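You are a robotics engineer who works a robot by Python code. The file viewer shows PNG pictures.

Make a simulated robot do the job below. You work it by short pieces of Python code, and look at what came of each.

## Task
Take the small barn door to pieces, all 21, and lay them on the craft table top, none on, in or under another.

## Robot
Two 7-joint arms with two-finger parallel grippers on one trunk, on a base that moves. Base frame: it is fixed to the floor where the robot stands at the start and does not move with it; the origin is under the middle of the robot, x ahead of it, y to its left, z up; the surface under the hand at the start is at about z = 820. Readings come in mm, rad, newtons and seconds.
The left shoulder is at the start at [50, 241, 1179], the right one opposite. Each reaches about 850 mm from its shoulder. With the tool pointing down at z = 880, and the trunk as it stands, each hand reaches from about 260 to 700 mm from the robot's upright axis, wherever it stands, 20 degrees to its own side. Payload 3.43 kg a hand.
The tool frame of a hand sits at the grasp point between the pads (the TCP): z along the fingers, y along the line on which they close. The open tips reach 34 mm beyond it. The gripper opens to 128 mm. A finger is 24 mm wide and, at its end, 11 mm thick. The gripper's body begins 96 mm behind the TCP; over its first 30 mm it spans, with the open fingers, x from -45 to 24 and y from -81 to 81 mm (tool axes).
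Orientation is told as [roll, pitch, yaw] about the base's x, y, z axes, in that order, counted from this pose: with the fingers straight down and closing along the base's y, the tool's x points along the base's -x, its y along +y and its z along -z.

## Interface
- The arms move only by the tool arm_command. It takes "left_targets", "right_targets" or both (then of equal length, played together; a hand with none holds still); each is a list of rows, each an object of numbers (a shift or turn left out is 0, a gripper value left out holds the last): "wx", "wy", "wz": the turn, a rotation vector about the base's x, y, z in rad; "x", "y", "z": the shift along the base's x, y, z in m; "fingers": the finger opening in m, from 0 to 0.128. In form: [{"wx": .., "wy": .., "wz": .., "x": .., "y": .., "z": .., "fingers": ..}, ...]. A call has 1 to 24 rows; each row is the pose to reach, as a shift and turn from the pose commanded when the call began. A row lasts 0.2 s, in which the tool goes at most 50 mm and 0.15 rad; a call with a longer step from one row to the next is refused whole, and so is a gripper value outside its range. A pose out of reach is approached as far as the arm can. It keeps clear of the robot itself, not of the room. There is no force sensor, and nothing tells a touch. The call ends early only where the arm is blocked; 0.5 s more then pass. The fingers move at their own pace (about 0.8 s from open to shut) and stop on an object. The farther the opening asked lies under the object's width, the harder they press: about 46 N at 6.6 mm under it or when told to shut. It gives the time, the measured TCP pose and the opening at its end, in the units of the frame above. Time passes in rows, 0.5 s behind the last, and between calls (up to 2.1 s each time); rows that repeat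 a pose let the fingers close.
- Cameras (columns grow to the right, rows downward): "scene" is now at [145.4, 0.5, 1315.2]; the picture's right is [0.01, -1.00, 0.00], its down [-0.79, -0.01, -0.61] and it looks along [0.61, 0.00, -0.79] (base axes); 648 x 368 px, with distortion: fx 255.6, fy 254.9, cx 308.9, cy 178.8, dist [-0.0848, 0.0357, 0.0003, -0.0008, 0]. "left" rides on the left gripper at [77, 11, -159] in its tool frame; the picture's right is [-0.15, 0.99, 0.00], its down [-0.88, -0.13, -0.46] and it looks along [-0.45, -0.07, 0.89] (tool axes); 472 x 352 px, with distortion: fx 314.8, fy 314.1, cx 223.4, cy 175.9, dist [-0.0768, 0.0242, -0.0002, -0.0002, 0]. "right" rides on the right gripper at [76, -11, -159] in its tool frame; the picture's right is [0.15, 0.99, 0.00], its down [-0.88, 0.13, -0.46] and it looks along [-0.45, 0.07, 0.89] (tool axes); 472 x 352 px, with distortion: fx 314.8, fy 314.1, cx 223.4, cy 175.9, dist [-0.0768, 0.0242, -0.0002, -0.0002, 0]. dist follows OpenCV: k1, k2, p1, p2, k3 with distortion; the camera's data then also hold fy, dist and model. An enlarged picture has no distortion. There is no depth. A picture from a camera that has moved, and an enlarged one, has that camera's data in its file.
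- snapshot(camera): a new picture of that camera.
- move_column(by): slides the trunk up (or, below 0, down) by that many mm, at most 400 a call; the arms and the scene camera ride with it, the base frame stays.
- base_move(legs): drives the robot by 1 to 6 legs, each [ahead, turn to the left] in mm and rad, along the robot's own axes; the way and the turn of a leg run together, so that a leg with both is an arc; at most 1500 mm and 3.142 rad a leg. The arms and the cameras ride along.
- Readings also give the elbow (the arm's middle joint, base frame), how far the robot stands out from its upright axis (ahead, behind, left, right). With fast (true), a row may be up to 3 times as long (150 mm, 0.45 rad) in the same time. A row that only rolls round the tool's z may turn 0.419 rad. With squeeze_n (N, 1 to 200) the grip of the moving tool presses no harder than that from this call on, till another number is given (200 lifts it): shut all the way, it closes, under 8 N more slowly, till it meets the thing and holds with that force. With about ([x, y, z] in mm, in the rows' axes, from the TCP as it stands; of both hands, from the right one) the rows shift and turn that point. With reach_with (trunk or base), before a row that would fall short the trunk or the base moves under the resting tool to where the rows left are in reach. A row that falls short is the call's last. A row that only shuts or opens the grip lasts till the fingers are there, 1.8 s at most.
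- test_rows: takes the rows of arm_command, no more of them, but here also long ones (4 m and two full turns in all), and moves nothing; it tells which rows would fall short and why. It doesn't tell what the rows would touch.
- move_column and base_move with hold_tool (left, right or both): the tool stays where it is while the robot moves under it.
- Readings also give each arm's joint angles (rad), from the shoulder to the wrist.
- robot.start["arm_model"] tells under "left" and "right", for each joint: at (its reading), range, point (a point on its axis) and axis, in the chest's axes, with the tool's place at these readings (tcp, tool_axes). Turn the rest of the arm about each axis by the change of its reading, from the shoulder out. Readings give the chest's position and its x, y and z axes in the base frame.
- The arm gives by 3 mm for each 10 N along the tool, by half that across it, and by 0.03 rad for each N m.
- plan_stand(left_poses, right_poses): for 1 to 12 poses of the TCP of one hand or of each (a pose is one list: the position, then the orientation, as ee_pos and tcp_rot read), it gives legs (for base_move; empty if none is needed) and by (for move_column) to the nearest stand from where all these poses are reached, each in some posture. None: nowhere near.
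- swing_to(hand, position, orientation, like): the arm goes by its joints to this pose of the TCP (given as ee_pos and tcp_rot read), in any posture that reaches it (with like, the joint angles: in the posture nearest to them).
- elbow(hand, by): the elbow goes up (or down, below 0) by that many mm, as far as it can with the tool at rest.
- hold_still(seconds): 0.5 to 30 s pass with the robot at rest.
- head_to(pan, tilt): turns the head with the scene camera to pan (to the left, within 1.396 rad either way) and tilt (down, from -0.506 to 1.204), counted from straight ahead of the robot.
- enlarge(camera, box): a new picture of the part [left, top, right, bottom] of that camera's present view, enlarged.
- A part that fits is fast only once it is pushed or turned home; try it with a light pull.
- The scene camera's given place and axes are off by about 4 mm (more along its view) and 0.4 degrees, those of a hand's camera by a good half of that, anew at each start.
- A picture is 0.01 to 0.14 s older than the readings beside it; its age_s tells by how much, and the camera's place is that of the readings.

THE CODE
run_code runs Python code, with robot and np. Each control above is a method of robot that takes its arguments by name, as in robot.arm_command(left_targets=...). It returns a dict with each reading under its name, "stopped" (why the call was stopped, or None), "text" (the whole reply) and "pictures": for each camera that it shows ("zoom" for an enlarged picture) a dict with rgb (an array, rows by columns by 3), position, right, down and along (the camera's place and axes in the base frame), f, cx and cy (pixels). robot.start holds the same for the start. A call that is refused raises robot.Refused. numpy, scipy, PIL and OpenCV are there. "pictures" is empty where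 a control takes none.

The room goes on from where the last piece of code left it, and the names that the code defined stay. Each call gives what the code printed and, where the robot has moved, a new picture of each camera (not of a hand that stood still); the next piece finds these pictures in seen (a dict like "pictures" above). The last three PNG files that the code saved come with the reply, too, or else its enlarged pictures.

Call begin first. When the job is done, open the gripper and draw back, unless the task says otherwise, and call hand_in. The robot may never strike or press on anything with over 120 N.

Request:
begin()

```text
The code runs in /workdir/runs/start0.
time: 0.0
left_ee_pos: [465.0, 424.5, 1029.7]
left_tcp_rot: [0.0, -0.001, 0.002]
left_gripper_width: 128.1
left_joint angles: [-0.674, 2.152, 0.569, 1.564, 2.023, -1.4, 0.298]
left_elbow: [174.8, 492.7, 1307.2]
right_ee_pos: [430.4, -91.7, 1095.0]
right_tcp_rot: [0.0, 0.001, 0.0]
right_gripper_width: 127.9
right_joint angles: [1.712, 0.438, -1.26, 1.681, -1.395, 1.92, -1.848]
right_elbow: [335.0, -352.8, 1223.9]
trunk travel left (down, up): [-350.0, 51.0]
robot x, y, heading: [-4.9, -3.3, 0.002]
stands out: [509.0, 280.0, 563.0, 421.0]
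chest position: [0.1, 0.5, 1178.1]
chest axes: [[1.0, 0.0, 0.0], [0.0, 1.0, 0.0], [0.0, 0.0, 1.0]]
head pan, tilt: [0.007, 0.916]
at 0 s; pictures: scene, right, left
```

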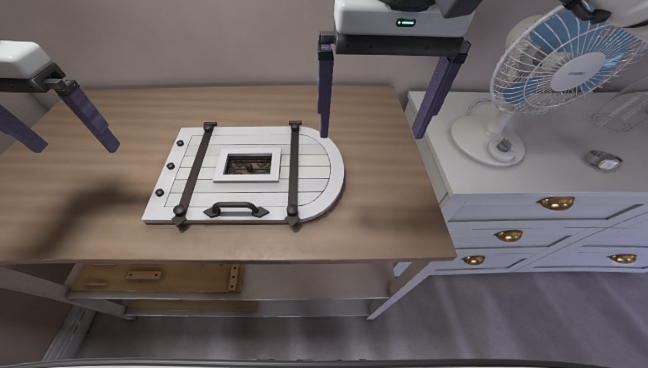

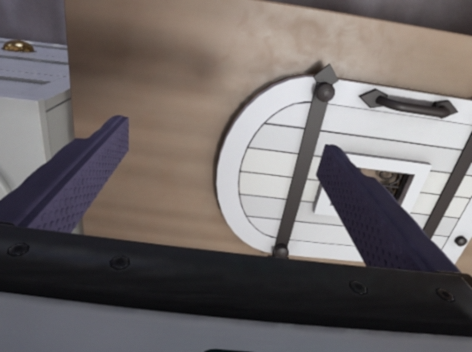

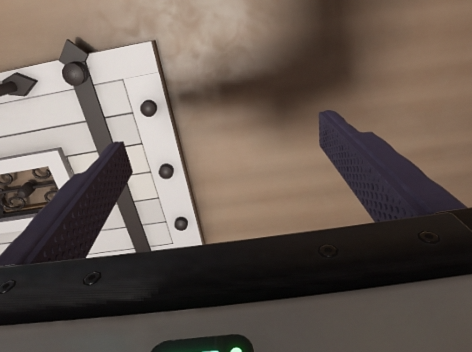

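```python
r=robot.enlarge(camera="scene", box=[130,105,360,240])
print(r['text'])
print({k:(v if k!='rgb' else v.shape) for k,v in r['pictures']['zoom'].items()})
print(robot.start.keys())
print(robot.start['arm_model'])
for c,p in robot.start['pictures'].items():
    print(c,{k:(v if k!='rgb' else v.shape) for k,v in p.items()})
```

```text
2.65 times; it has an f, cx and cy of its own
{'position': array([1.4540e+02, 5.0000e-01, 1.3152e+03]), 'right': array([ 0.0069, -1.    ,  0.    ]), 'down': array([-0.7937, -0.0054, -0.6083]), 'along': array([ 0.6083,  0.0042, -0.7937]), 'f': 676.7, 'cx': 501.5, 'cy': 203.6, 'age_s': 0.081, 'rgb': (372, 648, 3)}
dict_keys(['stopped', 'text', 'time', 'left_ee_pos', 'left_tcp_rot', 'left_gripper_width', 'left_joint angles', 'left_elbow', 'right_ee_pos', 'right_tcp_rot', 'right_gripper_width', 'right_joint angles', 'right_elbow', 'trunk travel left (down, up)', 'robot x, y, heading', 'stands out', 'chest position', 'chest axes', 'head pan, tilt', 'pictures', 'arm_model'])
{'left': {'at': [-0.673, 2.15147, 0.5695, 1.56364, 2.02284, -1.4001, 0.29828], 'range': [[-1.15192, 2.96706], [-0.40143, 2.56563], [-2.56563, 2.56563], [0.03491, 2.51327], [-2.86234, 2.86234], [-2.00713, 2.00713], [-3.00197, 3.00197]], 'point': [[50.0, 176.8, 0.0], [50.0, 241.2, 0.0], [81.8, 318.9, 39.9], [174.8, 494.4, 129.5], [271.9, 483.4, 121.9], [464.1, 424.3, 87.3], [464.1, 424.2, 32.3]], 'axis': [[0.0, -1.0, 0.0], [0.782, 0.0, -0.6233], [-0.3419, -0.8361, -0.4289], [-0.0173, 0.462, -0.8867], [-0.942, 0.2897, 0.1694], [-0.2939, -0.9558, 0.0003], [-0.0004, 0.0004, 1.0]], 'slides': [False, False, False, False, False, False, False], 'tcp': [464.2, 424.2, -148.7], 'tool_axes': [[-1.0, 0.0, -0.0004], [0.0, 1.0, -0.0004], [0.0004, -0.0004, -1.0]]}, 'right': {'at': [1.71147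, 0.43843, -1.261, 1.68005, -1.39382, 1.92039, -1.8483], 'range': [[-1.15192, 2.96706], [-0.40143, 2.56563], [-2.56563, 2.56563], [0.03491, 2.51327], [-2.86234, 2.86234], [-2.00713, 2.00713], [-3.00197, 3.00197]], 'point': [[50.0, -176.7, 0.0], [50.0, -241.1, 0.0], [133.4, -280.6, 11.8], [335.1, -355.5, 46.5], [378.4, -275.3, 82.7], [430.9, -91.0, 152.6], [430.9, -91.0, 97.6]], 'axis': [[0.0, -1.0, 0.0], [0.1402, 0.0, -0.9901], [0.8965, -0.4245, 0.1269], [-0.2617, -0.2761, 0.9248], [0.2576, 0.9035, 0.3426], [-0.9617, 0.2742, 0.0001], [0.0, 0.0001, -1.0]], 'slides': [False, False, False, False, False, False, False], 'tcp': [430.9, -91.0, -83.4], 'tool_axes': [[-1.0, 0.0002, 0.0], [0.0002, 1.0, 0.0001], [0.0, 0.0001, -1.0]]}}
scene {'position': array([1.4540e+02, 5.0000e-01, 1.3152e+03]), 'right': array([ 0.0069, -1.    ,  0.    ]), 'down': array([-0.7937, -0.0054, -0.6083]), 'along': array([ 0.6083,  0.0042, -0.7937]), 'f': 255.6, 'cx': 308.9, 'cy': 178.8, 'fy': 254.9, 'dist': array([-0.0848,  0.0357,  0.0003, -0.0008,  0.    ]), 'model': 'radial', 'age_s': 0.081, 'rgb': (368, 648, 3)}
right {'position': array([ 354.9, -101.7, 1255.6]), 'right': array([-1.470e-01,  9.891e-01,  4.000e-04]), 'down': array([0.8799, 0.1306, 0.4569]), 'along': array([ 0.4519,  0.0675, -0.8895]), 'f': 314.8, 'cx': 223.4, 'cy': 175.9, 'fy': 314.1, 'dist': array([-0.0768,  0.0242, -0.0002, -0.0002,  0.    ]), 'model': 'radial', 'age_s': 0.087, 'rgb': (352, 472, 3)}
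left {'position': array([ 386.9,  435.2, 1188.3]), 'right': array([ 1.470e-01,  9.891e-01, -7.000e-04]), 'down': array([ 0.8803, -0.1305,  0.4562]), 'along': array([ 0.4511, -0.0676, -0.8898]), 'f': 314.8, 'cx': 223.4, 'cy': 175.9, 'fy': 314.1, 'dist': array([-0.0768,  0.0242, -0.0002, -0.0002,  0.    ]), 'model': 'radial', 'age_s': 0.082, 'rgb': (352, 472, 3)}
at 0 s; pictures: 002_zoom.png
```

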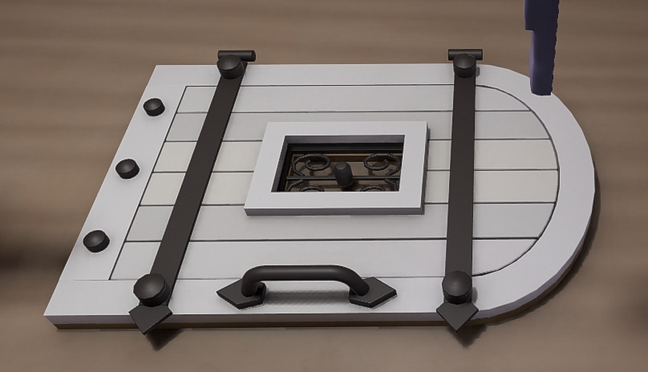

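```python
r=robot.enlarge(camera="scene", box=[135,160,245,235])
r=robot.enlarge(camera="scene", box=[200,125,310,200])
r=robot.enlarge(camera="scene", box=[245,160,355,235])
```

```text
at 0 s; pictures: 003_zoom.png, 004_zoom.png, 005_zoom.png
```

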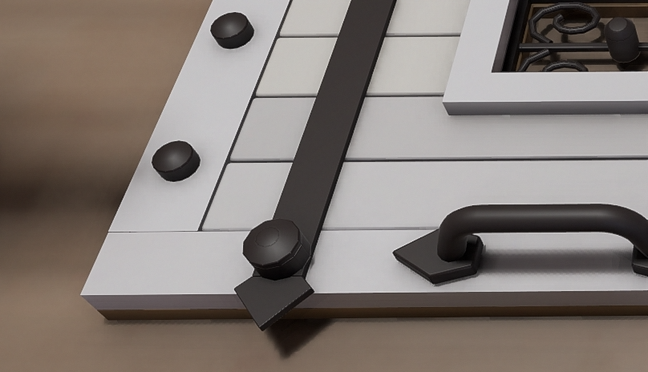

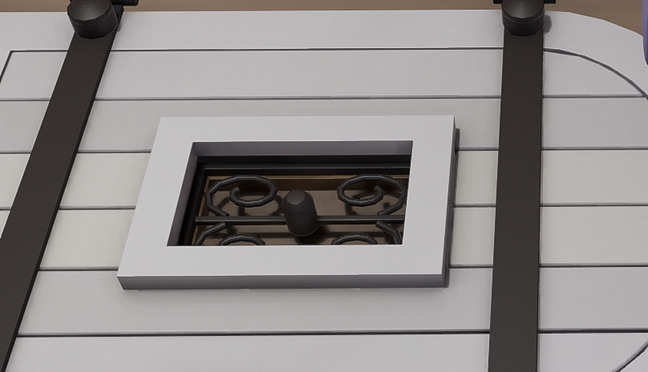

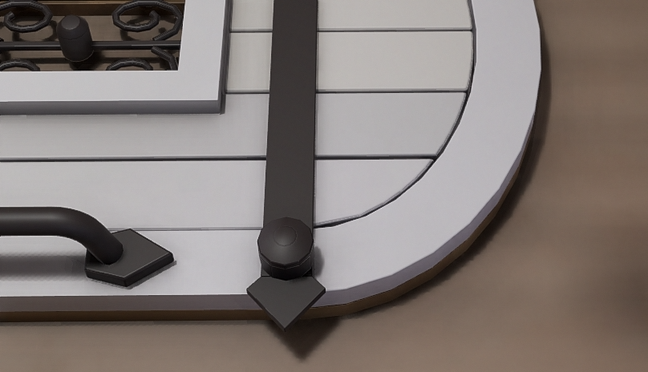

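```python
import cv2, numpy as np
from PIL import Image, ImageDraw
from scipy.spatial.transform import Rotation as Rot
np.set_printoptions(precision=1,suppress=True,linewidth=150)
def ray(p,u,v):
    f=p['f']; fy=p.get('fy',f)
    if 'dist' in p and p['dist'] is not None:
        K=np.array([[f,0,p['cx']],[0,fy,p['cy']],[0,0,1.]])
        xy=cv2.undistortPointsIter(np.array([[[u,v]]],float),K,np.array(p['dist'],float),None,None,(3,50,1e-9))[0,0]
    else:
        xy=np.array([(u-p['cx'])/f,(v-p['cy'])/fy])
    d=xy[0]*np.array(p['right'])+xy[1]*np.array(p['down'])+np.array(p['along'])
    return np.array(p['position'],float),d/np.linalg.norm(d)
def onz(p,u,v,z):
    o,d=ray(p,u,v); return o+d*(z-o[2])/d[2]
def proj(p,X):
    X=np.atleast_2d(np.array(X,float))-np.array(p['position'])
    c=np.stack([X@np.array(p['right']),X@np.array(p['down']),X@np.array(p['along'])],1)
    x=c[:,0]/c[:,2];y=c[:,1]/c[:,2]
    if 'dist' in p and p['dist'] is not None:
        k1,k2,p1,p2,k3=p['dist'];r2=x*x+y*y;s=1+k1*r2+k2*r2*r2+k3*r2**3
        x,y=x*s+2*p1*x*y+p2*(r2+2*x*x),y*s+p1*(r2+2*y*y)+2*p2*x*y
    return np.stack([p['f']*x+p['cx'],p.get('fy',p['f'])*y+p['cy']],1)
def tri(obs):
    A=np.zeros((3,3));b=np.zeros(3);L=[]
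    for p,u,v in obs:
        o,d=ray(p,u,v);M=np.eye(3)-np.outer(d,d);A+=M;b+=M@o;L.append((o,M))
    X=np.linalg.solve(A,b)
    return X,[round(float(np.linalg.norm(M@(X-o))),1) for o,M in L]
P0=robot.start['pictures']
s=P0['scene']
for n,(u,v) in dict(fr=(456,259),br=(393,85),bl=(70,89),fl=(0,262),l=(0,153)).items(): print(n,onz(s,u,v,820))
for n,(u,v) in dict(a=(142,220),b=(181,127),top=(343,172),h=(235,204),stud=(160,191),bolt=(179,210),bolt2=(292,210)).items(): print(n,onz(s,u,v,840))
print(tri([(s,160,191),(P0['left'],149,107)]))
print(tri([(s,179,210),(P0['left'],74,73)]))
print(tri([(s,292,210),(P0['right'],325,91)]))
print(tri([(s,142,220),(P0['left'],153,41)]))
print(tri([(s,181,127),(P0['left'],198,244)]))
```

```text
fr [ 322.5 -295.5  820. ]
br [ 941.5 -288.4  820. ]
bl [926.1 861.4 820. ]
fl [309.  623.7 820. ]
l [609.9 859.9 820. ]
a [395.6 359.9 840. ]
b [693.6 368.4 840. ]
top [530.7 -78.5 840. ]
h [438.7 164.5 840. ]
stud [471.6 347.3 840. ]
bolt [421.7 285.8 840. ]
bolt2 [424.8  38.7 840. ]
(array([463.9, 340.7, 849.3]), [1.2, 1.2])
(array([412.9, 275.4, 856.9]), [1.0, 1.0])
(array([419.1,  38.8, 851.2]), [1.2, 1.2])
(array([396.8, 360.1, 839.3]), [0.8, 0.8])
(array([666.1, 356.7, 852.4]), [9.0, 9.0])
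at 0 s; pictures: none, as the robot has not moved
```

```python
R0=np.diag([-1.,1,-1])
def rpy2R(r): return Rot.from_euler('xyz',r).as_matrix()@R0
def R2rpy(R): return Rot.from_matrix(R@R0.T).as_euler('xyz')
LAST={k:v for k,v in robot.start.items() if k!='pictures'}
CMD={}
GR={'left':128.,'right':128.}
def upd(r):
    for k,v in r.items():
        if k!='pictures': LAST[k]=v
    return r
def sync(h):
    CMD[h]=(np.array(LAST[h+'_ee_pos'],float),rpy2R(LAST[h+'_tcp_rot']))
sync('left');sync('right')
def st(h):
    return f"{h} pos {np.array(LAST[h+'_ee_pos'])} rot {np.round(LAST[h+'_tcp_rot'],3).tolist()} w {LAST[h+'_gripper_width']} (cmd {CMD[h][0]})"
def mkrows(h,wps,step=45,astep=0.13):
    p0,Rr0=CMD[h]; p,R=p0,Rr0; out=[]
    for w in wps:
        q=np.array(w[0],float) if w[0] is not None else p
        Q=R if w[1] is None else (np.array(w[1]) if np.ndim(w[1])==2 else rpy2R(w[1]))
        g=w[2] if len(w)>2 else None
        stp=w[3] if len(w)>3 and w[3] else step
        rv=Rot.from_matrix(Q@R.T).as_rotvec()
        n=max(1,int(np.ceil(max(np.linalg.norm(q-p)/stp,np.linalg.norm(rv)/astep)-1e-9)))
        for i in range(1,n+1):
            out.append((p+(q-p)*i/n,Rot.from_rotvec(rv*i/n).as_matrix()@R,g))
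        p,R=q,Q
    return out
def torows(h,ch,base=None):
    p0,Rr0=base or CMD[h]; rows=[]
    for p,R,g in ch:
        d=(p-p0)/1000; rv=Rot.from_matrix(R@Rr0.T).as_rotvec()
        row=dict(x=float(d[0]),y=float(d[1]),z=float(d[2]),wx=float(rv[0]),wy=float(rv[1]),wz=float(rv[2]))
        if g is not None: row['fingers']=float(g)/1000
        rows.append(row)
    return rows
class Stop(Exception): pass
def path(h,wps,step=45,astep=0.13,verbose=False,**kw):
    out=mkrows(h,wps,step,astep)
    for i in range(0,len(out),24):
        ch=out[i:i+24]
        r=upd(robot.arm_command(**{h+'_targets':torows(h,ch)},**kw))
        for c in ch:
            if c[2] is not None: GR[h]=c[2]
        if r['stopped']:
            sync(h); print('STOPPED',r['text']); raise Stop(r['stopped'])
        CMD[h]=(ch[-1][0],ch[-1][1])
        e=np.linalg.norm(np.array(LAST[h+'_ee_pos'])-CMD[h][0])
        if e>12:
            print('FAR OFF',e,r['text']); sync(h); raise Stop('far')
    if verbose: print(st(h))
    return r
def mv(h,p=None,rot=None,g=None,step=45,**kw): return path(h,[(p,rot,g)],step=step,**kw)
def rel(h,d,g=None,step=45,**kw): return path(h,[(CMD[h][0]+np.array(d,float),None,g)],step=step,**kw)
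def grip(h,g,**kw):
    r=path(h,[(None,None,g)],**kw); return LAST[h+'_gripper_width']
def test(h,wps):
    out=mkrows(h,wps,step=1e4,astep=3.0)
    r=robot.test_rows(**{h+'_targets':torows(h,out)}); return r['text']
def snap(c): return robot.snapshot(camera=c)['pictures'][c]
def zoom(c,box): return robot.enlarge(camera=c,box=[int(b) for b in box])['pictures']['zoom']
def save(a,name): Image.fromarray(np.asarray(a).astype(np.uint8)).save(name)
r=upd(robot.head_to(pan=0.6,tilt=0.85)); print(r['text'])
```

```text
time: 1.4
left_ee_pos: [465.0, 424.5, 1029.7]
left_tcp_rot: [0.0, -0.001, 0.002]
left_gripper_width: 128.1
left_joint angles: [-0.674, 2.152, 0.569, 1.564, 2.023, -1.4, 0.298]
left_elbow: [174.8, 492.7, 1307.2]
right_ee_pos: [430.4, -91.7, 1095.0]
right_tcp_rot: [0.0, 0.001, 0.0]
right_gripper_width: 127.9
right_joint angles: [1.712, 0.438, -1.26, 1.681, -1.395, 1.92, -1.848]
right_elbow: [336.1, -354.2, 1225.0]
trunk travel left (down, up): [-350.0, 51.0]
robot x, y, heading: [-4.9, -3.3, 0.002]
stands out: [509.0, 280.0, 563.0, 421.0]
chest position: [0.1, 0.5, 1178.1]
chest axes: [[1.0, 0.0, 0.0], [0.0, 1.0, 0.0], [0.0, 0.0, 1.0]]
head pan, tilt: [0.6, 0.852]
at 1 s; pictures: scene
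```

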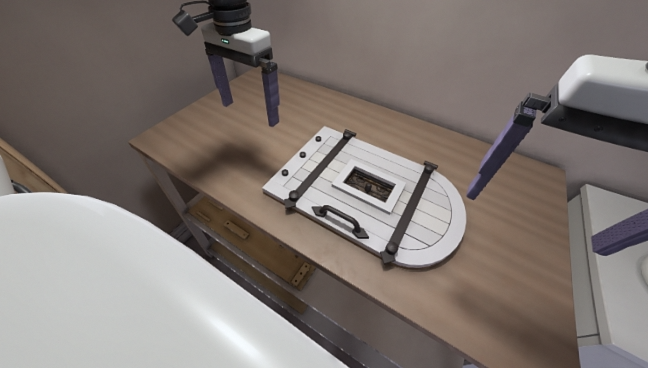

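```python
s2=seen['scene']
for n,(u,v) in dict(fl=(129,144),bl=(254,68),br=(566,168)).items(): print(n,onz(s2,u,v,820))
print(tri([(s2,566,168),(s,393,85)]))
print(tri([(s2,262,187),(s,142,220)]))
print(test('left',[([500,280,1000],[0,0,0])]))
print(test('left',[([430,280,1000],[0,0.4,0])]))
print(test('left',[([680,280,880],[0,0,0])]))
print(test('left',[([680,30,880],[0,0,0])]))
print(test('right',[([680,30,880],[0,0,0])]))
print(test('left',[([800,400,880],[0,0,0])]))
```

```text
fl [302.2 829.6 820. ]
bl [890.7 849.9 820. ]
br [ 946.4 -291.1  820. ]
(array([ 913.7, -277.9,  838.8]), [1.2, 1.2])
(array([403.4, 370.8, 825.7]), [0.2, 0.2])
every row is in reach
every row is in reach
left hand would fall short: row 1 (row 1: joint 1, 2 at its end (1 is at the shoulder); short by 134.0 mm and 0.0 rad; no clear posture reaches the last pose from here; it does with the base 100.0 mm ahead and 0.0 to the left; it does with the tool turned by [0.367, -0.367, 0.0] rad about the base axes; with reach_with the robot looks for a place from which the rows are in reach)
left hand would fall short: row 1 (row 1: joint 1, 2 at its end (1 is at the shoulder); short by 273.0 mm and 0.0 rad; no clear posture reaches the last pose from here; it does with the base 200.0 mm ahead and 0.0 to the left; it does with the tool turned by [0.0, -0.524, 0.0] rad about the base axes; with reach_with the robot looks for a place from which the rows are in reach)
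right hand would fall short: row 1 (row 1: the arm is stretched; short by 99.0 mm and 0.0 rad; no clear posture reaches the last pose from here; it does with the base 200.0 mm ahead and 0.0 to the left; with reach_with the robot looks for a place from which the rows are in reach)
left hand would fall short: row 1 (row 1: joint 1, 2 at its end (1 is at the shoulder); short by 225.0 mm and 0.0 rad; no clear posture reaches the last pose from here; it does with the base 300.0 mm ahead and 0.0 to the left; with reach_with the robot looks for a place from which the rows are in reach)
at 1 s; pictures: scene
```

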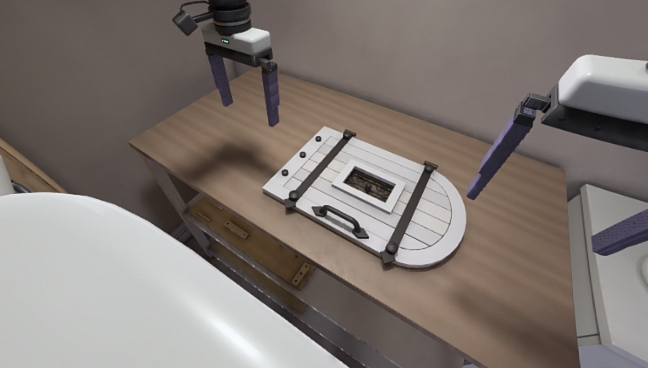

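```python
upd(robot.head_to(pan=0.25,tilt=0.95))
r=mv('left',[470,300,960],[0,0,0],verbose=True)
L1=r['pictures']['left']
z=zoom('left',[100,0,380,210])
```

```text
left pos [471.1 300.1 959.5] rot [0.002, -0.001, 0.003] w 128.1 (cmd [470. 300. 960.])
Traceback (most recent call last):
  File "code6", line 4, in <module>
    L1=r['pictures']['left']
       ~~~~~~~~~~~~~^^^^^^^^
KeyError: 'left'
at 4 s; pictures: scene, left
```

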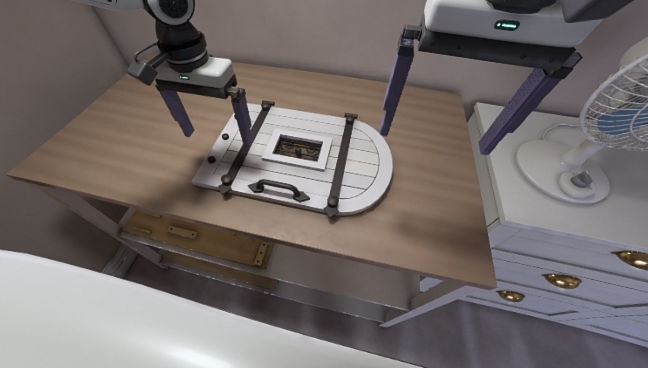

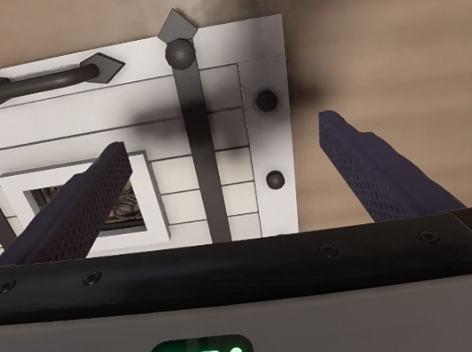

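```python
L1=seen['left']; S1=seen['scene']
Z1=zoom('left',[140,0,320,135])
Z2=zoom('left',[0,130,180,265])
Z3=zoom('scene',[180,150,260,205])
print(LAST['text'])
```

```text
time: 3.9
left_ee_pos: [471.1, 300.1, 959.5]
left_tcp_rot: [0.002, -0.001, 0.003]
left_gripper_width: 128.1
left_joint angles: [-0.871, 2.381, 0.627, 1.733, 2.032, -1.129, 0.628]
left_elbow: [238.7, 448.0, 1317.8]
right_ee_pos: [430.4, -91.5, 1095.0]
right_tcp_rot: [0.0, 0.001, 0.0]
right_gripper_width: 127.9
right_joint angles: [1.712, 0.438, -1.262, 1.681, -1.395, 1.92, -1.848]
right_elbow: [334.8, -357.8, 1226.9]
left joints allow a turn about the tool's z of: [3.665, -2.443]
trunk travel left (down, up): [-350.0, 51.0]
robot x, y, heading: [-4.9, -3.3, 0.002]
stands out: [519.0, 280.0, 521.0, 421.0]
chest position: [0.1, 0.6, 1178.2]
chest axes: [[1.0, 0.0001, 0.0], [-0.0001, 1.0, -0.0001], [0.0, 0.0001, 1.0]]
head pan, tilt: [0.251, 0.949]
at 4 s; pictures: 018_zoom.png, 019_zoom.png, 020_zoom.png
```

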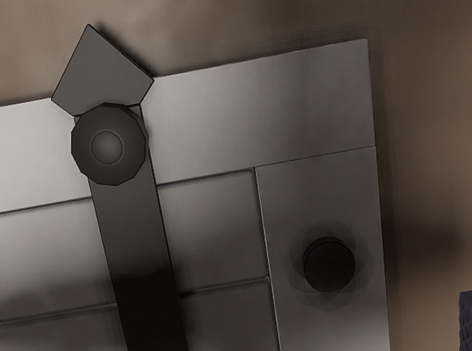

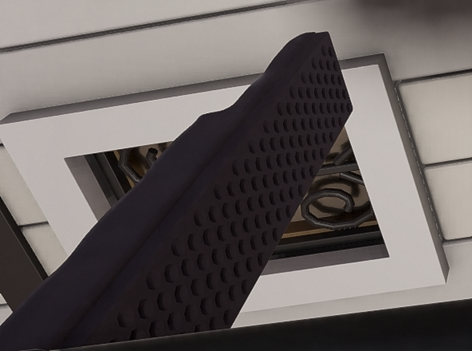

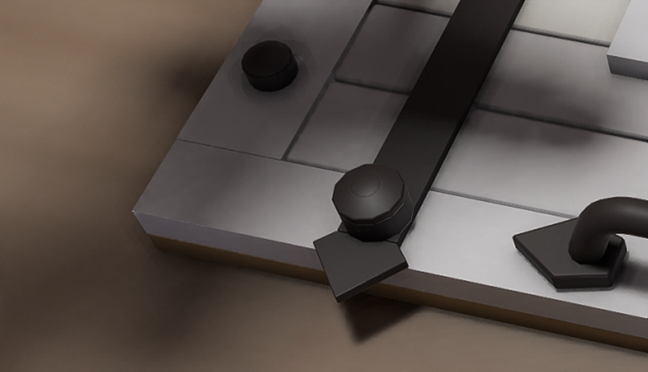

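```python
from scipy.optimize import least_squares
AM=robot.start['arm_model']
def fk(h,q,full=False):
    m=AM[h]; R=np.eye(3); t=np.zeros(3); pts=[]
    for i in range(7):
        a=np.array(m['axis'][i]);a=a/np.linalg.norm(a);p=np.array(m['point'][i])
        pts.append(R@p+t)
        Ri=Rot.from_rotvec(a*(q[i]-m['at'][i])).as_matrix()
        t=R@(p-Ri@p)+t; R=R@Ri
    T=np.array(m['tool_axes']).T
    if full: return R@np.array(m['tcp'])+t,R@T,pts
    return R@np.array(m['tcp'])+t,R@T
def chest():
    return np.array(LAST['chest position']),np.array(LAST['chest axes']).T
def ik(h,p,R,q0,ch=None,wq=0.5,margin=0.05):
    c,C=ch or chest()
    pl=C.T@(np.array(p,float)-c); Rl=C.T@R
    rg=np.array(AM[h]['range']); lo=rg[:,0]+margin; hi=rg[:,1]-margin
    q0=np.clip(q0,lo+1e-3,hi-1e-3)
    def f(q):
        a,B=fk(h,q); return np.r_[a-pl,300*Rot.from_matrix(B@Rl.T).as_rotvec(),wq*(q-q0)]
    s=least_squares(f,q0,bounds=(lo,hi),max_nfev=60)
    return s.x,np.linalg.norm(s.fun[:6])
print(fk('left',LAST['left_joint angles'])[0]+chest()[0])
import time
t=time.time()
qR=np.array(LAST['right_joint angles'])
for y in [-280,-200,-100,0,100,200,300]:
    row=[]
    for x in [350,450,550,600,650,700,750]:
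        q,e=ik('right',[x,y,860],rpy2R([0,0,0]),qR); row.append(round(e))
    print(y,row)
print(time.time()-t)
for pitch in [0,-0.3,-0.5]:
  print(pitch,[round(ik('right',[x,-200,850],rpy2R([0,pitch,0]),qR)[1]) for x in [650,700,750,800,850,900]])
print(robot.plan_stand(left_poses=[[680,280,860,0,0,0],[410,280,860,0,0,0]],right_poses=[[680,40,860,0,0,0],[410,40,860,0,0,0]]))
```

```text
[471.  300.5 958.8]
-280 [0, 0, 0, 0, 4, 41, 79]
-200 [0, 0, 0, 0, 0, 36, 75]
-100 [0, 0, 0, 0, 8, 46, 85]
0 [0, 0, 0, 0, 32, 68, 106]
100 [0, 0, 7, 36, 68, 102, 137]
200 [12, 30, 67, 91, 119, 148, 180]
300 [91, 105, 135, 156, 179, 205, 233]
3.2679905891418457
0 [0, 37, 76, 116, 156, 197]
-0.3 [0, 0, 24, 64, 106, 148]
-0.5 [0, 0, 0, 33, 76, 119]
{'stopped': None, 'text': 'legs: None\nby: None', 'legs': None, 'by': None, 'pictures': {}}
at 4 s; pictures: scene
```

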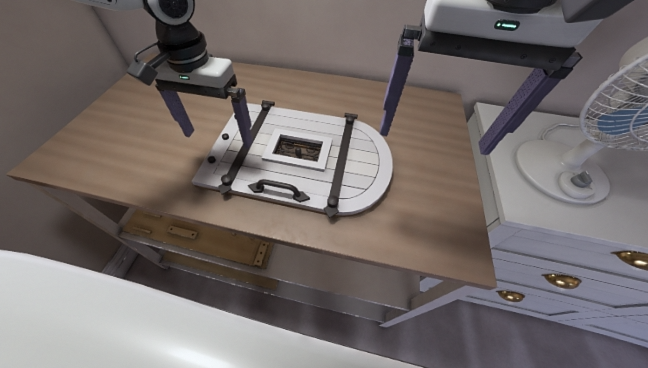

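```python
print(test('left',[([400,400,1020],[0,0,0]),([280,400,1020],[0,0.4,0])]))
print(test('right',[([300,-150,1050],[0,0.4,0])]))
```

```text
every row is in reach
every row is in reach
at 4 s; pictures: scene
```

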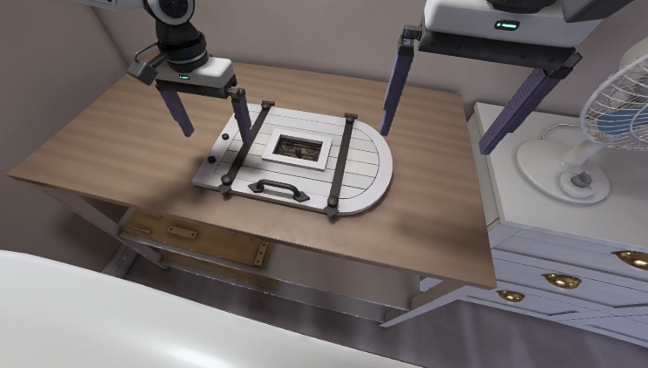

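```python
r=mv('right',[300,-170,1030],[0,0.4,0],verbose=True)
print(LAST['text'])
```

```text
right pos [ 300.5 -171.1 1032.2] rot [-0.002, 0.4, -0.001] w 127.9 (cmd [ 300. -170. 1030.])
time: 5.2
left_ee_pos: [471.0, 300.4, 959.6]
left_tcp_rot: [-0.002, -0.001, 0.002]
left_gripper_width: 128.1
left_joint angles: [-0.873, 2.377, 0.625, 1.735, 2.028, -1.124, 0.628]
left_elbow: [237.3, 450.2, 1320.0]
right_ee_pos: [300.5, -171.1, 1032.2]
right_tcp_rot: [-0.002, 0.4, -0.001]
right_gripper_width: 127.9
right_joint angles: [1.737, 0.791, -1.534, 2.032, -1.014, 1.775, -1.836]
right_elbow: [279.2, -446.2, 1219.8]
right joints allow a turn about the tool's z of: [5.411, -1.222]
trunk travel left (down, up): [-350.0, 51.0]
robot x, y, heading: [-4.9, -3.3, 0.002]
stands out: [519.0, 280.0, 522.0, 506.0]
chest position: [-0.1, 0.2, 1180.3]
chest axes: [[1.0, 0.0001, -0.0001], [-0.0001, 1.0, -0.0002], [0.0001, 0.0002, 1.0]]
head pan, tilt: [0.251, 0.949]
at 5 s; pictures: scene, right
```

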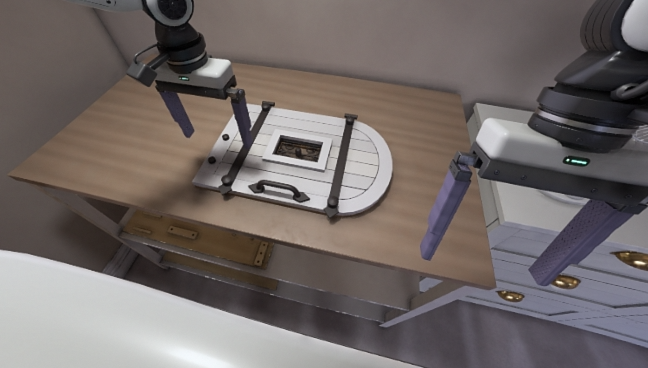

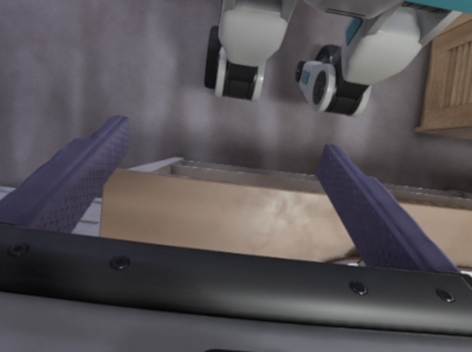

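```python
Rb=seen['right']
for uv in [(235,99),(345,115),(205,60),(300,72),(418,130)]:
    print(uv,onz(Rb,*uv,0),onz(Rb,*uv,100),onz(Rb,*uv,300))
for uv in [(116,169),(300,190),(460,206)]: print(uv,onz(Rb,*uv,820))
for uv in [(180,158),(300,172)]: print(uv,onz(Rb,*uv,0),onz(Rb,*uv,200))
z=zoom('right',[150,0,472,240])
```

```text
(235, 99) [ 80.8 -99.3   0. ] [  98.3 -106.   100. ] [ 133.1 -119.4  300. ]
(345, 115) [ 77.  338.9   0. ] [ 94.7 295.9 100. ] [130.3 210.  300. ]
(205, 60) [ -48.2 -231.7    0. ] [ -20.1 -227.4  100. ] [  36.1 -218.9  300. ]
(300, 72) [-59.3 135.4   0. ] [-30.3 109.3 100. ] [ 27.8  57.  300. ]
(418, 130) [ 89.  655.9   0. ] [105.8 586.7 100. ] [139.3 448.4 300. ]
(116, 169) [ 328.3 -287.5  820. ]
(300, 190) [324.5 -56.7 820. ]
(460, 206) [318.1 169.1 820. ]
(180, 158) [ 332.  -277.1    0. ] [ 325.3 -261.1  200. ]
(300, 172) [323.6 192.9   0. ] [318.3 131.1 200. ]
at 5 s; pictures: 028_zoom.png
```

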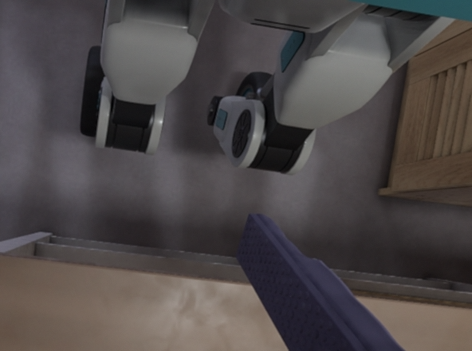

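```python
r=mv('right',[300,-260,1030],[0,0.4,0],verbose=True)
Rb2=snap('right')
r=upd(robot.head_to(pan=1.35,tilt=0.6)); a=snap('scene'); SL=a
r=upd(robot.head_to(pan=-1.2,tilt=0.6)); b=snap('scene'); SR=b
save(a['rgb'],'l.png');save(b['rgb'],'r.png')
upd(robot.head_to(pan=0.2,tilt=0.95))
print(robot.plan_stand(right_poses=[[700,40,860,0,0,0],[410,40,860,0,0,0]])['text'])
print(robot.plan_stand(left_poses=[[700,290,860,0,0,0],[410,290,860,0,0,0]])['text'])
print(robot.plan_stand(left_poses=[[760,290,860,0,0,0]])['text'])
print(robot.plan_stand(left_poses=[[720,290,860,0,0,0]])['text'])
```

```text
right pos [ 301.5 -259.7 1030.8] rot [0.003, 0.4, 0.001] w 127.9 (cmd [ 300. -260. 1030.])
legs: [[0.0, 1.047]]
by: 0.0
legs: [[0.0, -1.571], [-75.0, 0.0], [0.0, 0.524]]
by: 0.0
legs: [[0.0, -1.571], [-150.0, 0.0], [0.0, 0.524]]
by: -100.0
legs: [[0.0, -1.571], [-150.0, 0.0], [0.0, 0.524]]
by: -100.0
at 12 s; pictures: scene, right, l.png, r.png
```

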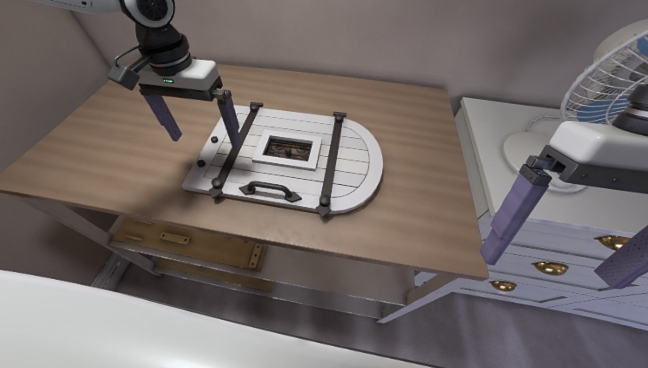

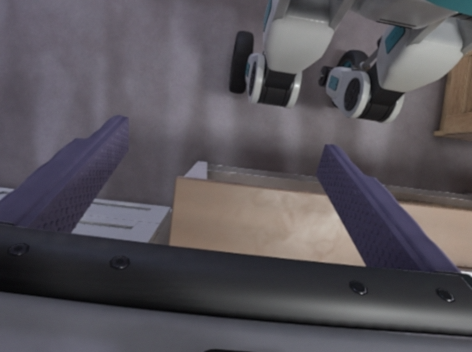

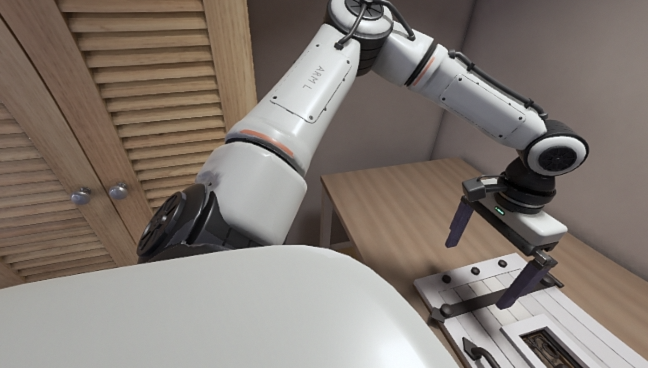

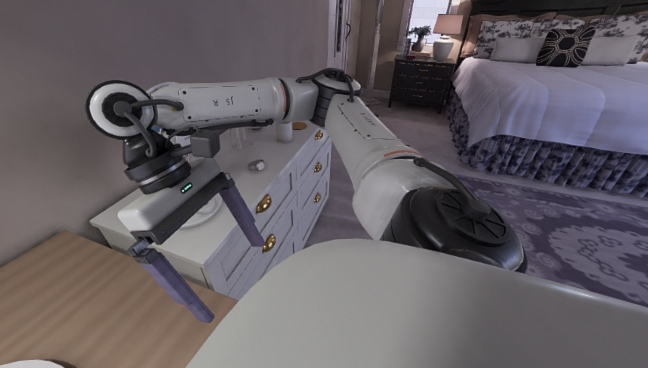

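```python
print(tri([(Rb,238,98),(Rb2,274,105)]))
print(tri([(Rb,343,114),(Rb2,376,121)]))
print(tri([(Rb,418,130),(Rb2,436,134)]))
print(onz(Rb2,436,134,0),onz(Rb,418,130,0))
c=onz(Rb,418,130,0)
print(proj(SL,[[c[0],c[1],z] for z in [800,1100,1300,1400]]))
for uv in [(249,10),(257,90)]:
    o,d=ray(SL,*uv); print(o,d*100,o+d*(655-o[1])/d[1])
for uv in [(320,176),(464,157),(433,160)]: print(onz(SL,*uv,820))
im=cv2.resize(Rb2['rgb'][0:200,200:472],None,fx=3.5,fy=3.5,interpolation=cv2.INTER_CUBIC); save(im,'a.png')
```

```text
(array([ 160. , -123.6,  462. ]), [2.0, 2.0])
(array([160.6, 132.1, 468.4]), [2.1, 2.1])
(array([ 93.5, 643.9,  17. ]), [1.6, 1.6])
[ 92.3 656.7   0. ] [ 89.  655.9   0. ]
[[266.8 223. ]
 [254.9 129.9]
 [243.6  34.7]
 [236.1 -29. ]]
[  89.8   87.2 1340.5] [  2.5 100.    0.1] [ 104.   655.  1341.3]
[  89.8   87.2 1340.5] [  2.4  96.7 -25.3] [ 103.6  655.  1191.9]
[301.3 837.9 820. ]
[939.5 844.4 820. ]
[788.7 850.7 820. ]
at 12 s; pictures: a.png
```

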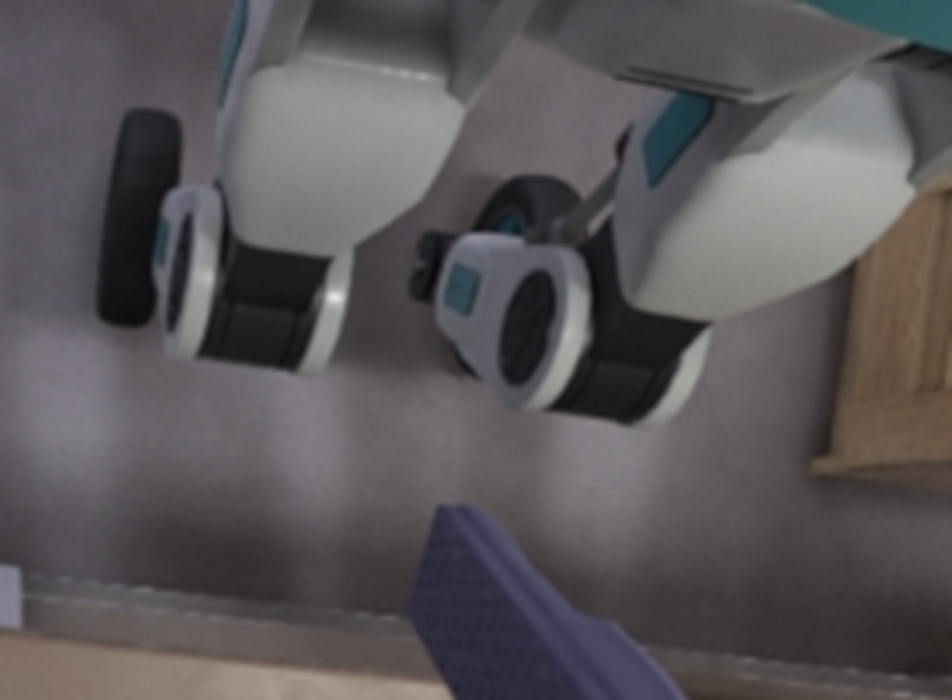

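```python
for uv in [(487,140),(408,92),(453,193)]: print(uv,onz(s,*uv,800))
o,d=ray(s,491,95); print([o+d*t for t in (500,600,700,800)])
mv('right',[340,-130,1030],[0,0,0],verbose=True)
for a in [40,30]:
    t0=LAST['time']
    r=upd(robot.base_move(legs=[[a,0]])); print(a,r['stopped'],r['time']-t0,r['robot x, y, heading'],r['stands out'])
sync('left');sync('right')
print(LAST['text'])
```

```text
(487, 140) [ 691.2 -530.6  800. ]
(408, 92) [ 931.  -345.2  800. ]
(453, 193) [ 498. -357.  800.]
[array([ 488. , -285. , 1089.1]), array([ 556.5, -342.1, 1043.9]), array([ 625. , -399.2,  998.7]), array([ 693.5, -456.3,  953.4])]
right pos [ 340.6 -130.5 1031.7] rot [-0.001, -0.003, 0.002] w 127.9 (cmd [ 340. -130. 1030.])
40 None 1.299999999999999 [41.7, -0.8, -0.0] [518.0, 280.0, 522.0, 485.0]
30 stopped in leg 1: the robot was blocked (the scanner: something stands in the base's way); the commanded pose is now the measured one 2.200000000000001 [49.9, -2.3, 0.002] [519.0, 280.0, 522.0, 485.0]
time: 17.3
left_ee_pos: [519.8, 300.1, 958.7]
left_tcp_rot: [0.0, -0.001, 0.002]
left_gripper_width: 128.1
left_joint angles: [-0.869, 2.377, 0.627, 1.735, 2.032, -1.129, 0.627]
left_elbow: [286.1, 446.9, 1317.8]
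right_ee_pos: [388.3, -128.3, 1032.4]
right_tcp_rot: [0.0, -0.002, 0.001]
right_gripper_width: 127.9
right_joint angles: [1.813, 0.698, -1.513, 2.159, -1.299, 1.642, -1.665]
right_elbow: [339.5, -425.0, 1237.7]
trunk travel left (down, up): [-350.0, 51.0]
robot x, y, heading: [49.9, -2.3, 0.002]
stands out: [519.0, 280.0, 522.0, 485.0]
chest position: [48.9, 0.3, 1179.0]
chest axes: [[1.0, 0.0, 0.0], [0.0, 1.0, 0.0], [0.0, 0.0, 1.0]]
head pan, tilt: [0.202, 0.949]
stopped in leg 1: the robot was blocked (the scanner: something stands in the base's way); the commanded pose is now the measured one
at 17 s; pictures: scene, right, left
```

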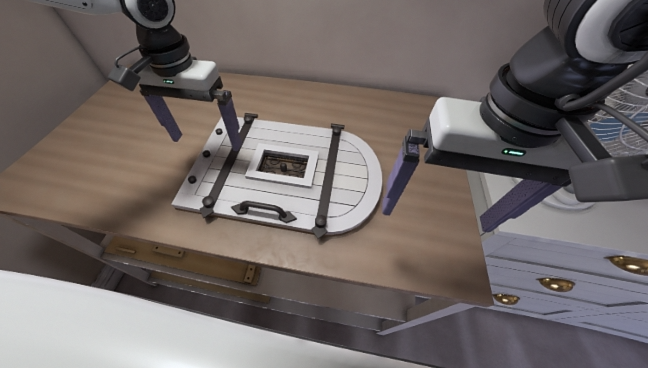

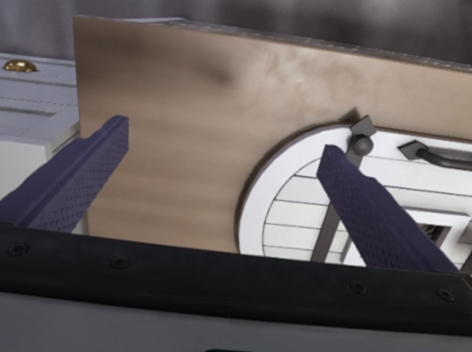

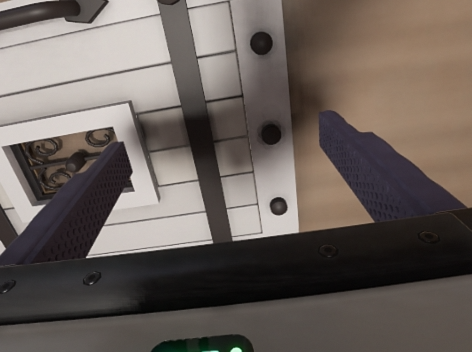

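```python
rng=np.random.default_rng(0)
def sols(h,p,R,n=25,ch=None):
    rg=np.array(AM[h]['range']);out=[]
    for i in range(n):
        q,e=ik(h,p,R,rng.uniform(rg[:,0],rg[:,1]),ch=ch,wq=0.05)
        if e<2:
            c,C=ch or chest(); el=C@fk(h,q,True)[2][3]+c
            out.append((min((q-rg[:,0]).min(),(rg[:,1]-q).min()),q,el))
    return sorted(out,key=lambda a:-a[0])
for p in [[420,280,850],[660,40,850],[420,40,850],[670,280,850],[400,700,850]]:
    print(p)
    for m,q,el in sols('left',p,rpy2R([0,0,0]))[:7]: print('  ',round(m,2),np.round(q,2).tolist(),el)
```

```text
[420, 280, 850]
   0.41 [1.0, 1.12, -1.23, 2.11, 1.27, -1.54, 0.95] [ 230.   512.4 1102.2]
   0.41 [0.96, 1.11, -1.19, 2.11, -1.88, 1.55, -2.2] [ 228.7  511.6 1097.5]
   0.3 [0.68, 1.03, -0.85, 2.11, -1.97, 1.7, -2.25] [ 217.5  499.8 1053.9]
   0.22 [0.56, 0.97, -0.69, 2.11, 1.11, -1.79, 0.85] [ 211.6  489.  1029.1]
   0.17 [0.51, 0.92, -0.61, 2.11, 1.08, -1.84, 0.82] [ 208.4  481.4 1015. ]
   0.15 [-0.92, 2.41, 0.37, 2.11, 1.7, -0.73, 1.02] [ 298.   442.1 1307.8]
   0.05 [-1.1, 2.2, 0.65, 2.11, -1.59, 0.99, -2.1] [ 276.4  485.8 1251.5]
[660, 40, 850]
   0.28 [1.41, -0.12, -1.6, 0.45, 1.52, -1.42, 0.58] [ 400.4  184.9 1130.7]
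   0.28 [1.42, -0.12, -1.65, 0.45, -1.58, 1.41, -2.56] [ 400.8  184.8 1133. ]
   0.28 [1.37, -0.12, -1.39, 0.45, 1.3, -1.47, 0.57] [ 398.4  184.2 1120.2]
   0.27 [1.34, -0.13, -1.29, 0.45, 1.2, -1.5, 0.56] [ 397.2  183.  1115.4]
   0.27 [1.48, -0.13, -1.9, 0.45, 1.82, -1.35, 0.57] [ 401.9  182.2 1145.6]
   0.27 [1.49, -0.13, -1.93, 0.45, 1.85, -1.35, 0.57] [ 402.   181.8 1146.8]
   0.25 [1.53, -0.15, -2.11, 0.45, -1.1, 1.31, -2.59] [ 401.9  177.7 1155.4]
[420, 40, 850]
   0.63 [1.51, 0.35, -1.81, 1.89, -1.71, 1.34, -1.59] [ 395.5  331.  1157.2]
   0.45 [1.79, 0.24, -2.11, 1.89, -1.5, 1.04, -1.58] [ 398.6  299.8 1235.7]
   0.45 [1.28, 0.38, -1.56, 1.89, 1.28, -1.56, 1.51] [ 381.9  338.  1095. ]
   0.43 [1.26, 0.38, -1.54, 1.89, 1.27, -1.58, 1.5] [ 380.1  337.9 1089. ]
   0.14 [0.94, 0.32, -1.19, 1.89, 1.03, -1.87, 1.37] [ 345.6  320.5 1007.6]
   0.05 [0.84, 0.27, -1.09, 1.89, 0.93, -1.96, 1.31] [331.2 308.5 984. ]
   0.05 [2.14, -0.08, -2.52, 1.89, 2.14, -0.57, 1.35] [ 366.3  203.7 1332.4]
[670, 280, 850]
   0.69 [1.51, 0.43, -1.85, 0.77, 1.75, -1.32, 0.32] [ 387.3  354.4 1156.5]
   0.67 [1.5, 0.44, -1.81, 0.77, 1.72, -1.34, 0.33] [ 386.8  355.2 1153.2]
   0.67 [1.49, 0.44, -1.8, 0.77, 1.71, -1.34, 0.33] [ 386.5  355.4 1152. ]
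   0.37 [1.63, 0.38, -2.2, 0.77, 2.07, -1.2, 0.28] [ 392.8  341.7 1184.7]
   0.34 [1.15, 0.35, -0.8, 0.77, 0.85, -1.67, 0.23] [ 374.6  333.6 1069.6]
   0.24 [1.1, -0.16, 0.61, 0.78, -0.62, -1.73, -0.29] [ 380.7  204.5 1053.9]
   0.19 [1.43, 0.45, -1.64, 0.77, -1.57, 1.4, -2.81] [ 384.2  357.3 1138.3]
[400, 700, 850]
   0.69 [1.19, 1.45, -1.47, 0.99, 1.69, -1.31, -0.48] [ 152.   546.9 1159.9]
   0.68 [1.53, 0.52, 1.88, 0.99, 1.44, 1.31, 1.65] [ 357.9  412.  1161.5]
   0.58 [1.61, 0.55, 1.99, 0.99, 1.29, 1.23, 1.66] [ 354.3  418.3 1180.6]
   0.58 [1.61, 0.55, 1.99, 0.99, 1.29, 1.23, 1.66] [ 354.2  418.4 1181. ]
   0.55 [1.63, 0.56, 2.02, 0.99, 1.25, 1.21, 1.67] [ 352.6  420.5 1186.3]
   0.54 [0.44, 1.36, -0.46, 0.99, 1.42, -1.46, -0.49] [ 146.   543.  1121.4]
   0.54 [0.43, 1.36, -0.44, 0.99, 1.41, -1.47, -0.49] [ 145.9  542.8 1120.3]
at 17 s; pictures: none, as the robot has not moved
```

```python
mv('left',[500,330,1060],[0,0,0],verbose=True)
q,e=ik('left',[500,330,1060],rpy2R([0,0,0]),np.array([1.6,0.7,-1.8,1.7,1.7,-1.4,0.6]))
print(np.round(q,2),e,fk('left',q,True)[2][3]+chest()[0])
q0=np.array(LAST['left_joint angles'])
for t in np.linspace(0,1,7):
    a,B,pts=fk('left',q0+(q-q0)*t,True); print(a+chest()[0],pts[3]+chest()[0],pts[5]+chest()[0])
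QL=q
```

```text
left pos [ 499.7  331.6 1062.3] rot [-0.002, -0.003, 0.002] w 128.1 (cmd [ 500.  330. 1060.])
[ 1.9  1.1 -1.7  1.7  1.8 -1.8  0.7] 0.0005245861664360378 [ 259.5  500.7 1237.9]
[ 500.8  332.  1062.5] [ 235.4  468.3 1341.5] [ 500.3  332.7 1298.5]
[ 461.   448.2 1088.1] [ 148.2  510.  1327.1] [ 443.1  451.6 1323.4]
[ 422.2  493.1 1062.3] [  97.8  538.2 1270.8] [ 397.3  525.8 1294.7]
[ 420.1  471.7 1020.6] [ 100.5  550.9 1205.5] [ 398.2  539.9 1245.5]
[ 446.5  412.5 1001.7] [ 148.2  547.9 1166.8] [ 439.3  496.7 1222.1]
[ 476.9  354.3 1016.4] [ 213.   530.3 1177.4] [ 483.3  416.7 1243.9]
[ 500.  330. 1060.] [ 259.5  500.7 1237.9] [ 500.  330. 1296.]
at 18 s; pictures: scene, left
```

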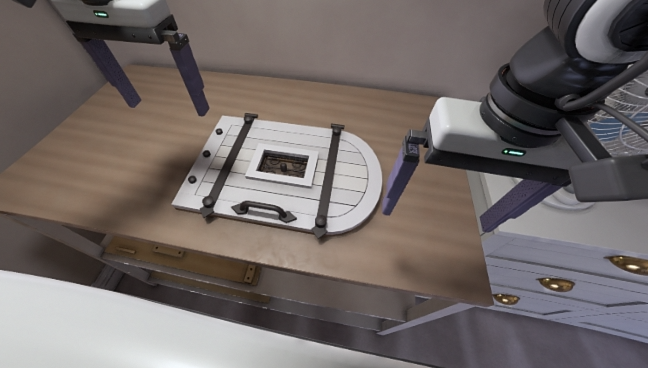

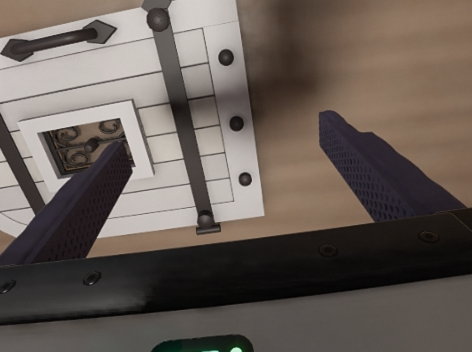

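```python
L2=seen['left']
r=upd(robot.swing_to(hand='left',position=[500,300,1030],orientation=[0,0,0],like=[1.8,0.9,-1.75,1.75,1.8,-1.65,0.7]))
print(r['text']); sync('left')
```

```text
time: 23.6
left_ee_pos: [500.9, 300.0, 1029.6]
left_tcp_rot: [0.0, 0.001, 0.002]
left_gripper_width: 128.1
left_joint angles: [1.833, 1.012, -1.637, 1.78, 1.74, -1.695, 0.773]
left_elbow: [273.3, 494.6, 1227.0]
right_ee_pos: [388.2, -128.3, 1032.4]
right_tcp_rot: [0.0, -0.002, 0.001]
right_gripper_width: 127.9
right_joint angles: [1.803, 0.698, -1.508, 2.161, -1.304, 1.646, -1.663]
right_elbow: [344.0, -424.8, 1239.6]
trunk travel left (down, up): [-350.0, 51.0]
robot x, y, heading: [49.9, -2.3, 0.002]
stands out: [500.0, 280.0, 557.0, 485.0]
chest position: [49.0, -0.5, 1180.7]
chest axes: [[1.0, 0.0, 0.0], [0.0, 1.0, 0.0001], [0.0, -0.0001, 1.0]]
head pan, tilt: [0.202, 0.949]
at 24 s; pictures: scene, left
```

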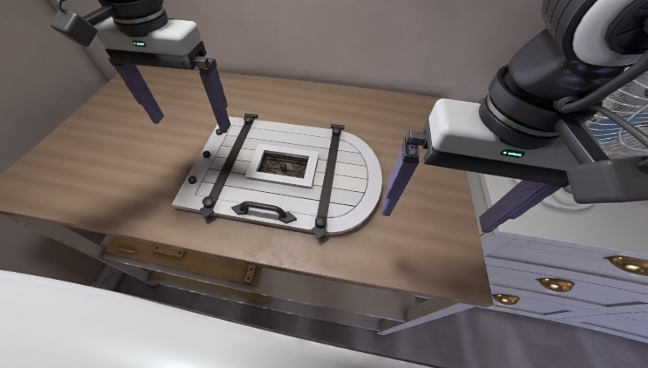

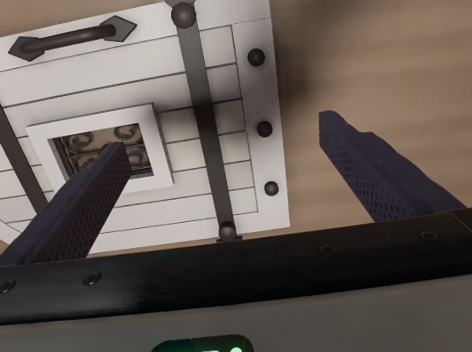

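```python
L3=seen['left']
def ortho(p,z,box,sc=2.0,grid=20,name=None,marks=None):
    # top view: image up = +x, image left = +y ; box=(x0,x1,y0,y1)
    x0,x1,y0,y1=box
    H=int((x1-x0)*sc);W=int((y1-y0)*sc)
    X=x1-(np.arange(H)+.5)/sc;Y=y1-(np.arange(W)+.5)/sc
    XX,YY=np.meshgrid(X,Y,indexing='ij')
    uv=proj(p,np.stack([XX.ravel(),YY.ravel(),np.full(XX.size,z)],1)).reshape(H,W,2).astype(np.float32)
    im=cv2.remap(p['rgb'],uv[...,0],uv[...,1],cv2.INTER_CUBIC)
    if name is None: return im
    I=Image.fromarray(im);d=ImageDraw.Draw(I,'RGBA')
    if grid:
        for x in range(int(np.ceil(x0/grid))*grid,int(x1)+1,grid):
            d.line([(0,(x1-x)*sc),(W,(x1-x)*sc)],fill=(0,255,255,70)); d.text((2,(x1-x)*sc-11),str(x),fill=(255,255,0,255))
        for y in range(int(np.ceil(y0/grid))*grid,int(y1)+1,grid):
            d.line([((y1-y)*sc,0),((y1-y)*sc,H)],fill=(0,255,255,70)); d.text(((y1-y)*sc+2,2),str(y),fill=(255,255,0,255))
    for m in marks or []:
        u=(y1-m[1])*sc;v=(x1-m[0])*sc; d.line([(u-5,v),(u+5,v)],fill=(255,0,0,255));d.line([(u,v-5),(u,v+5)],fill=(255,0,0,255))
    I.save(name); return im
def zat(c,X,w=120,p=None):
    p=p or snap(c); u,v=proj(p,X)[0]; H,W=p['rgb'].shape[:2]; hh=w*H/W
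    l=np.clip(u-w/2,0,W-w);t=np.clip(v-hh/2,0,H-hh)
    return zoom(c,[l,t,l+w,t+hh])
mv('left',[560,135,950],[0,0,0],verbose=True)
L4=snap('left'); Z4=zat('left',[545,135,845],200,L4)
```

```text
left pos [558.7 133.8 949.1] rot [0.003, 0.005, -0.001] w 128.1 (cmd [560. 135. 950.])
at 25 s; pictures: scene, left, 051_zoom.png
```

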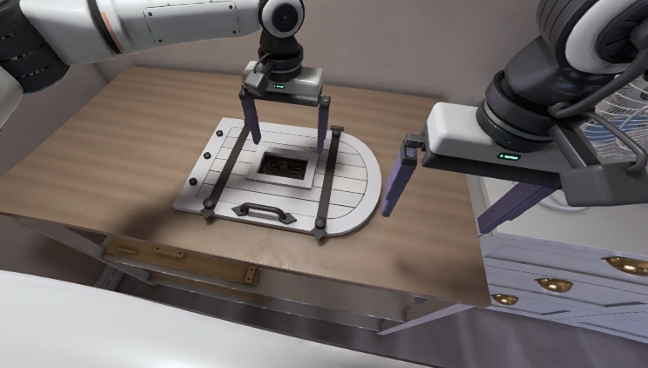

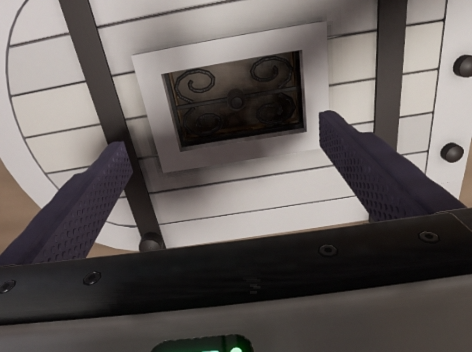

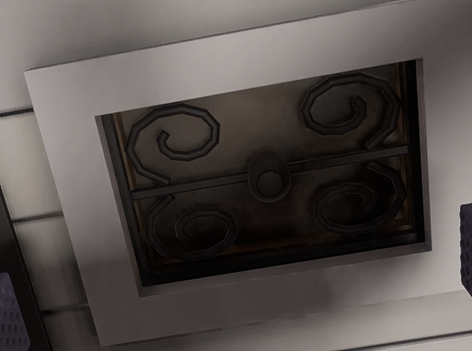

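```python
VW=[]
def view(h,p,rot,X,w=220):
    mv(h,p,rot); a=snap(h); z=zat(h,X,w,a); VW.append((h,a,z,np.array(LAST[h+'_ee_pos']),np.array(LAST[h+'_tcp_rot']),CMD[h])); return a,z
C=[545,135,848]
print(test('left',[([545,160,1020],[0,0,0]),([545,160,1020],[0,0,1.57])]))
print(test('left',[([545,110,1020],[0,0,0]),([545,110,1020],[0,0,-1.57])]))
a,z=view('left',[520,135,1020],[0,0,0],C,160); save(z['rgb'],'v0.png')
a,z=view('left',[545,160,1020],[0,0,-1.57],C,160); save(z['rgb'],'v1.png')
print(LAST['left_joint angles'])
```

```text
every row is in reach
every row is in reach
[1.721, 0.599, -1.559, 1.581, 1.695, -1.662, -0.585]
at 29 s; pictures: scene, left, v0.png, v1.png
```

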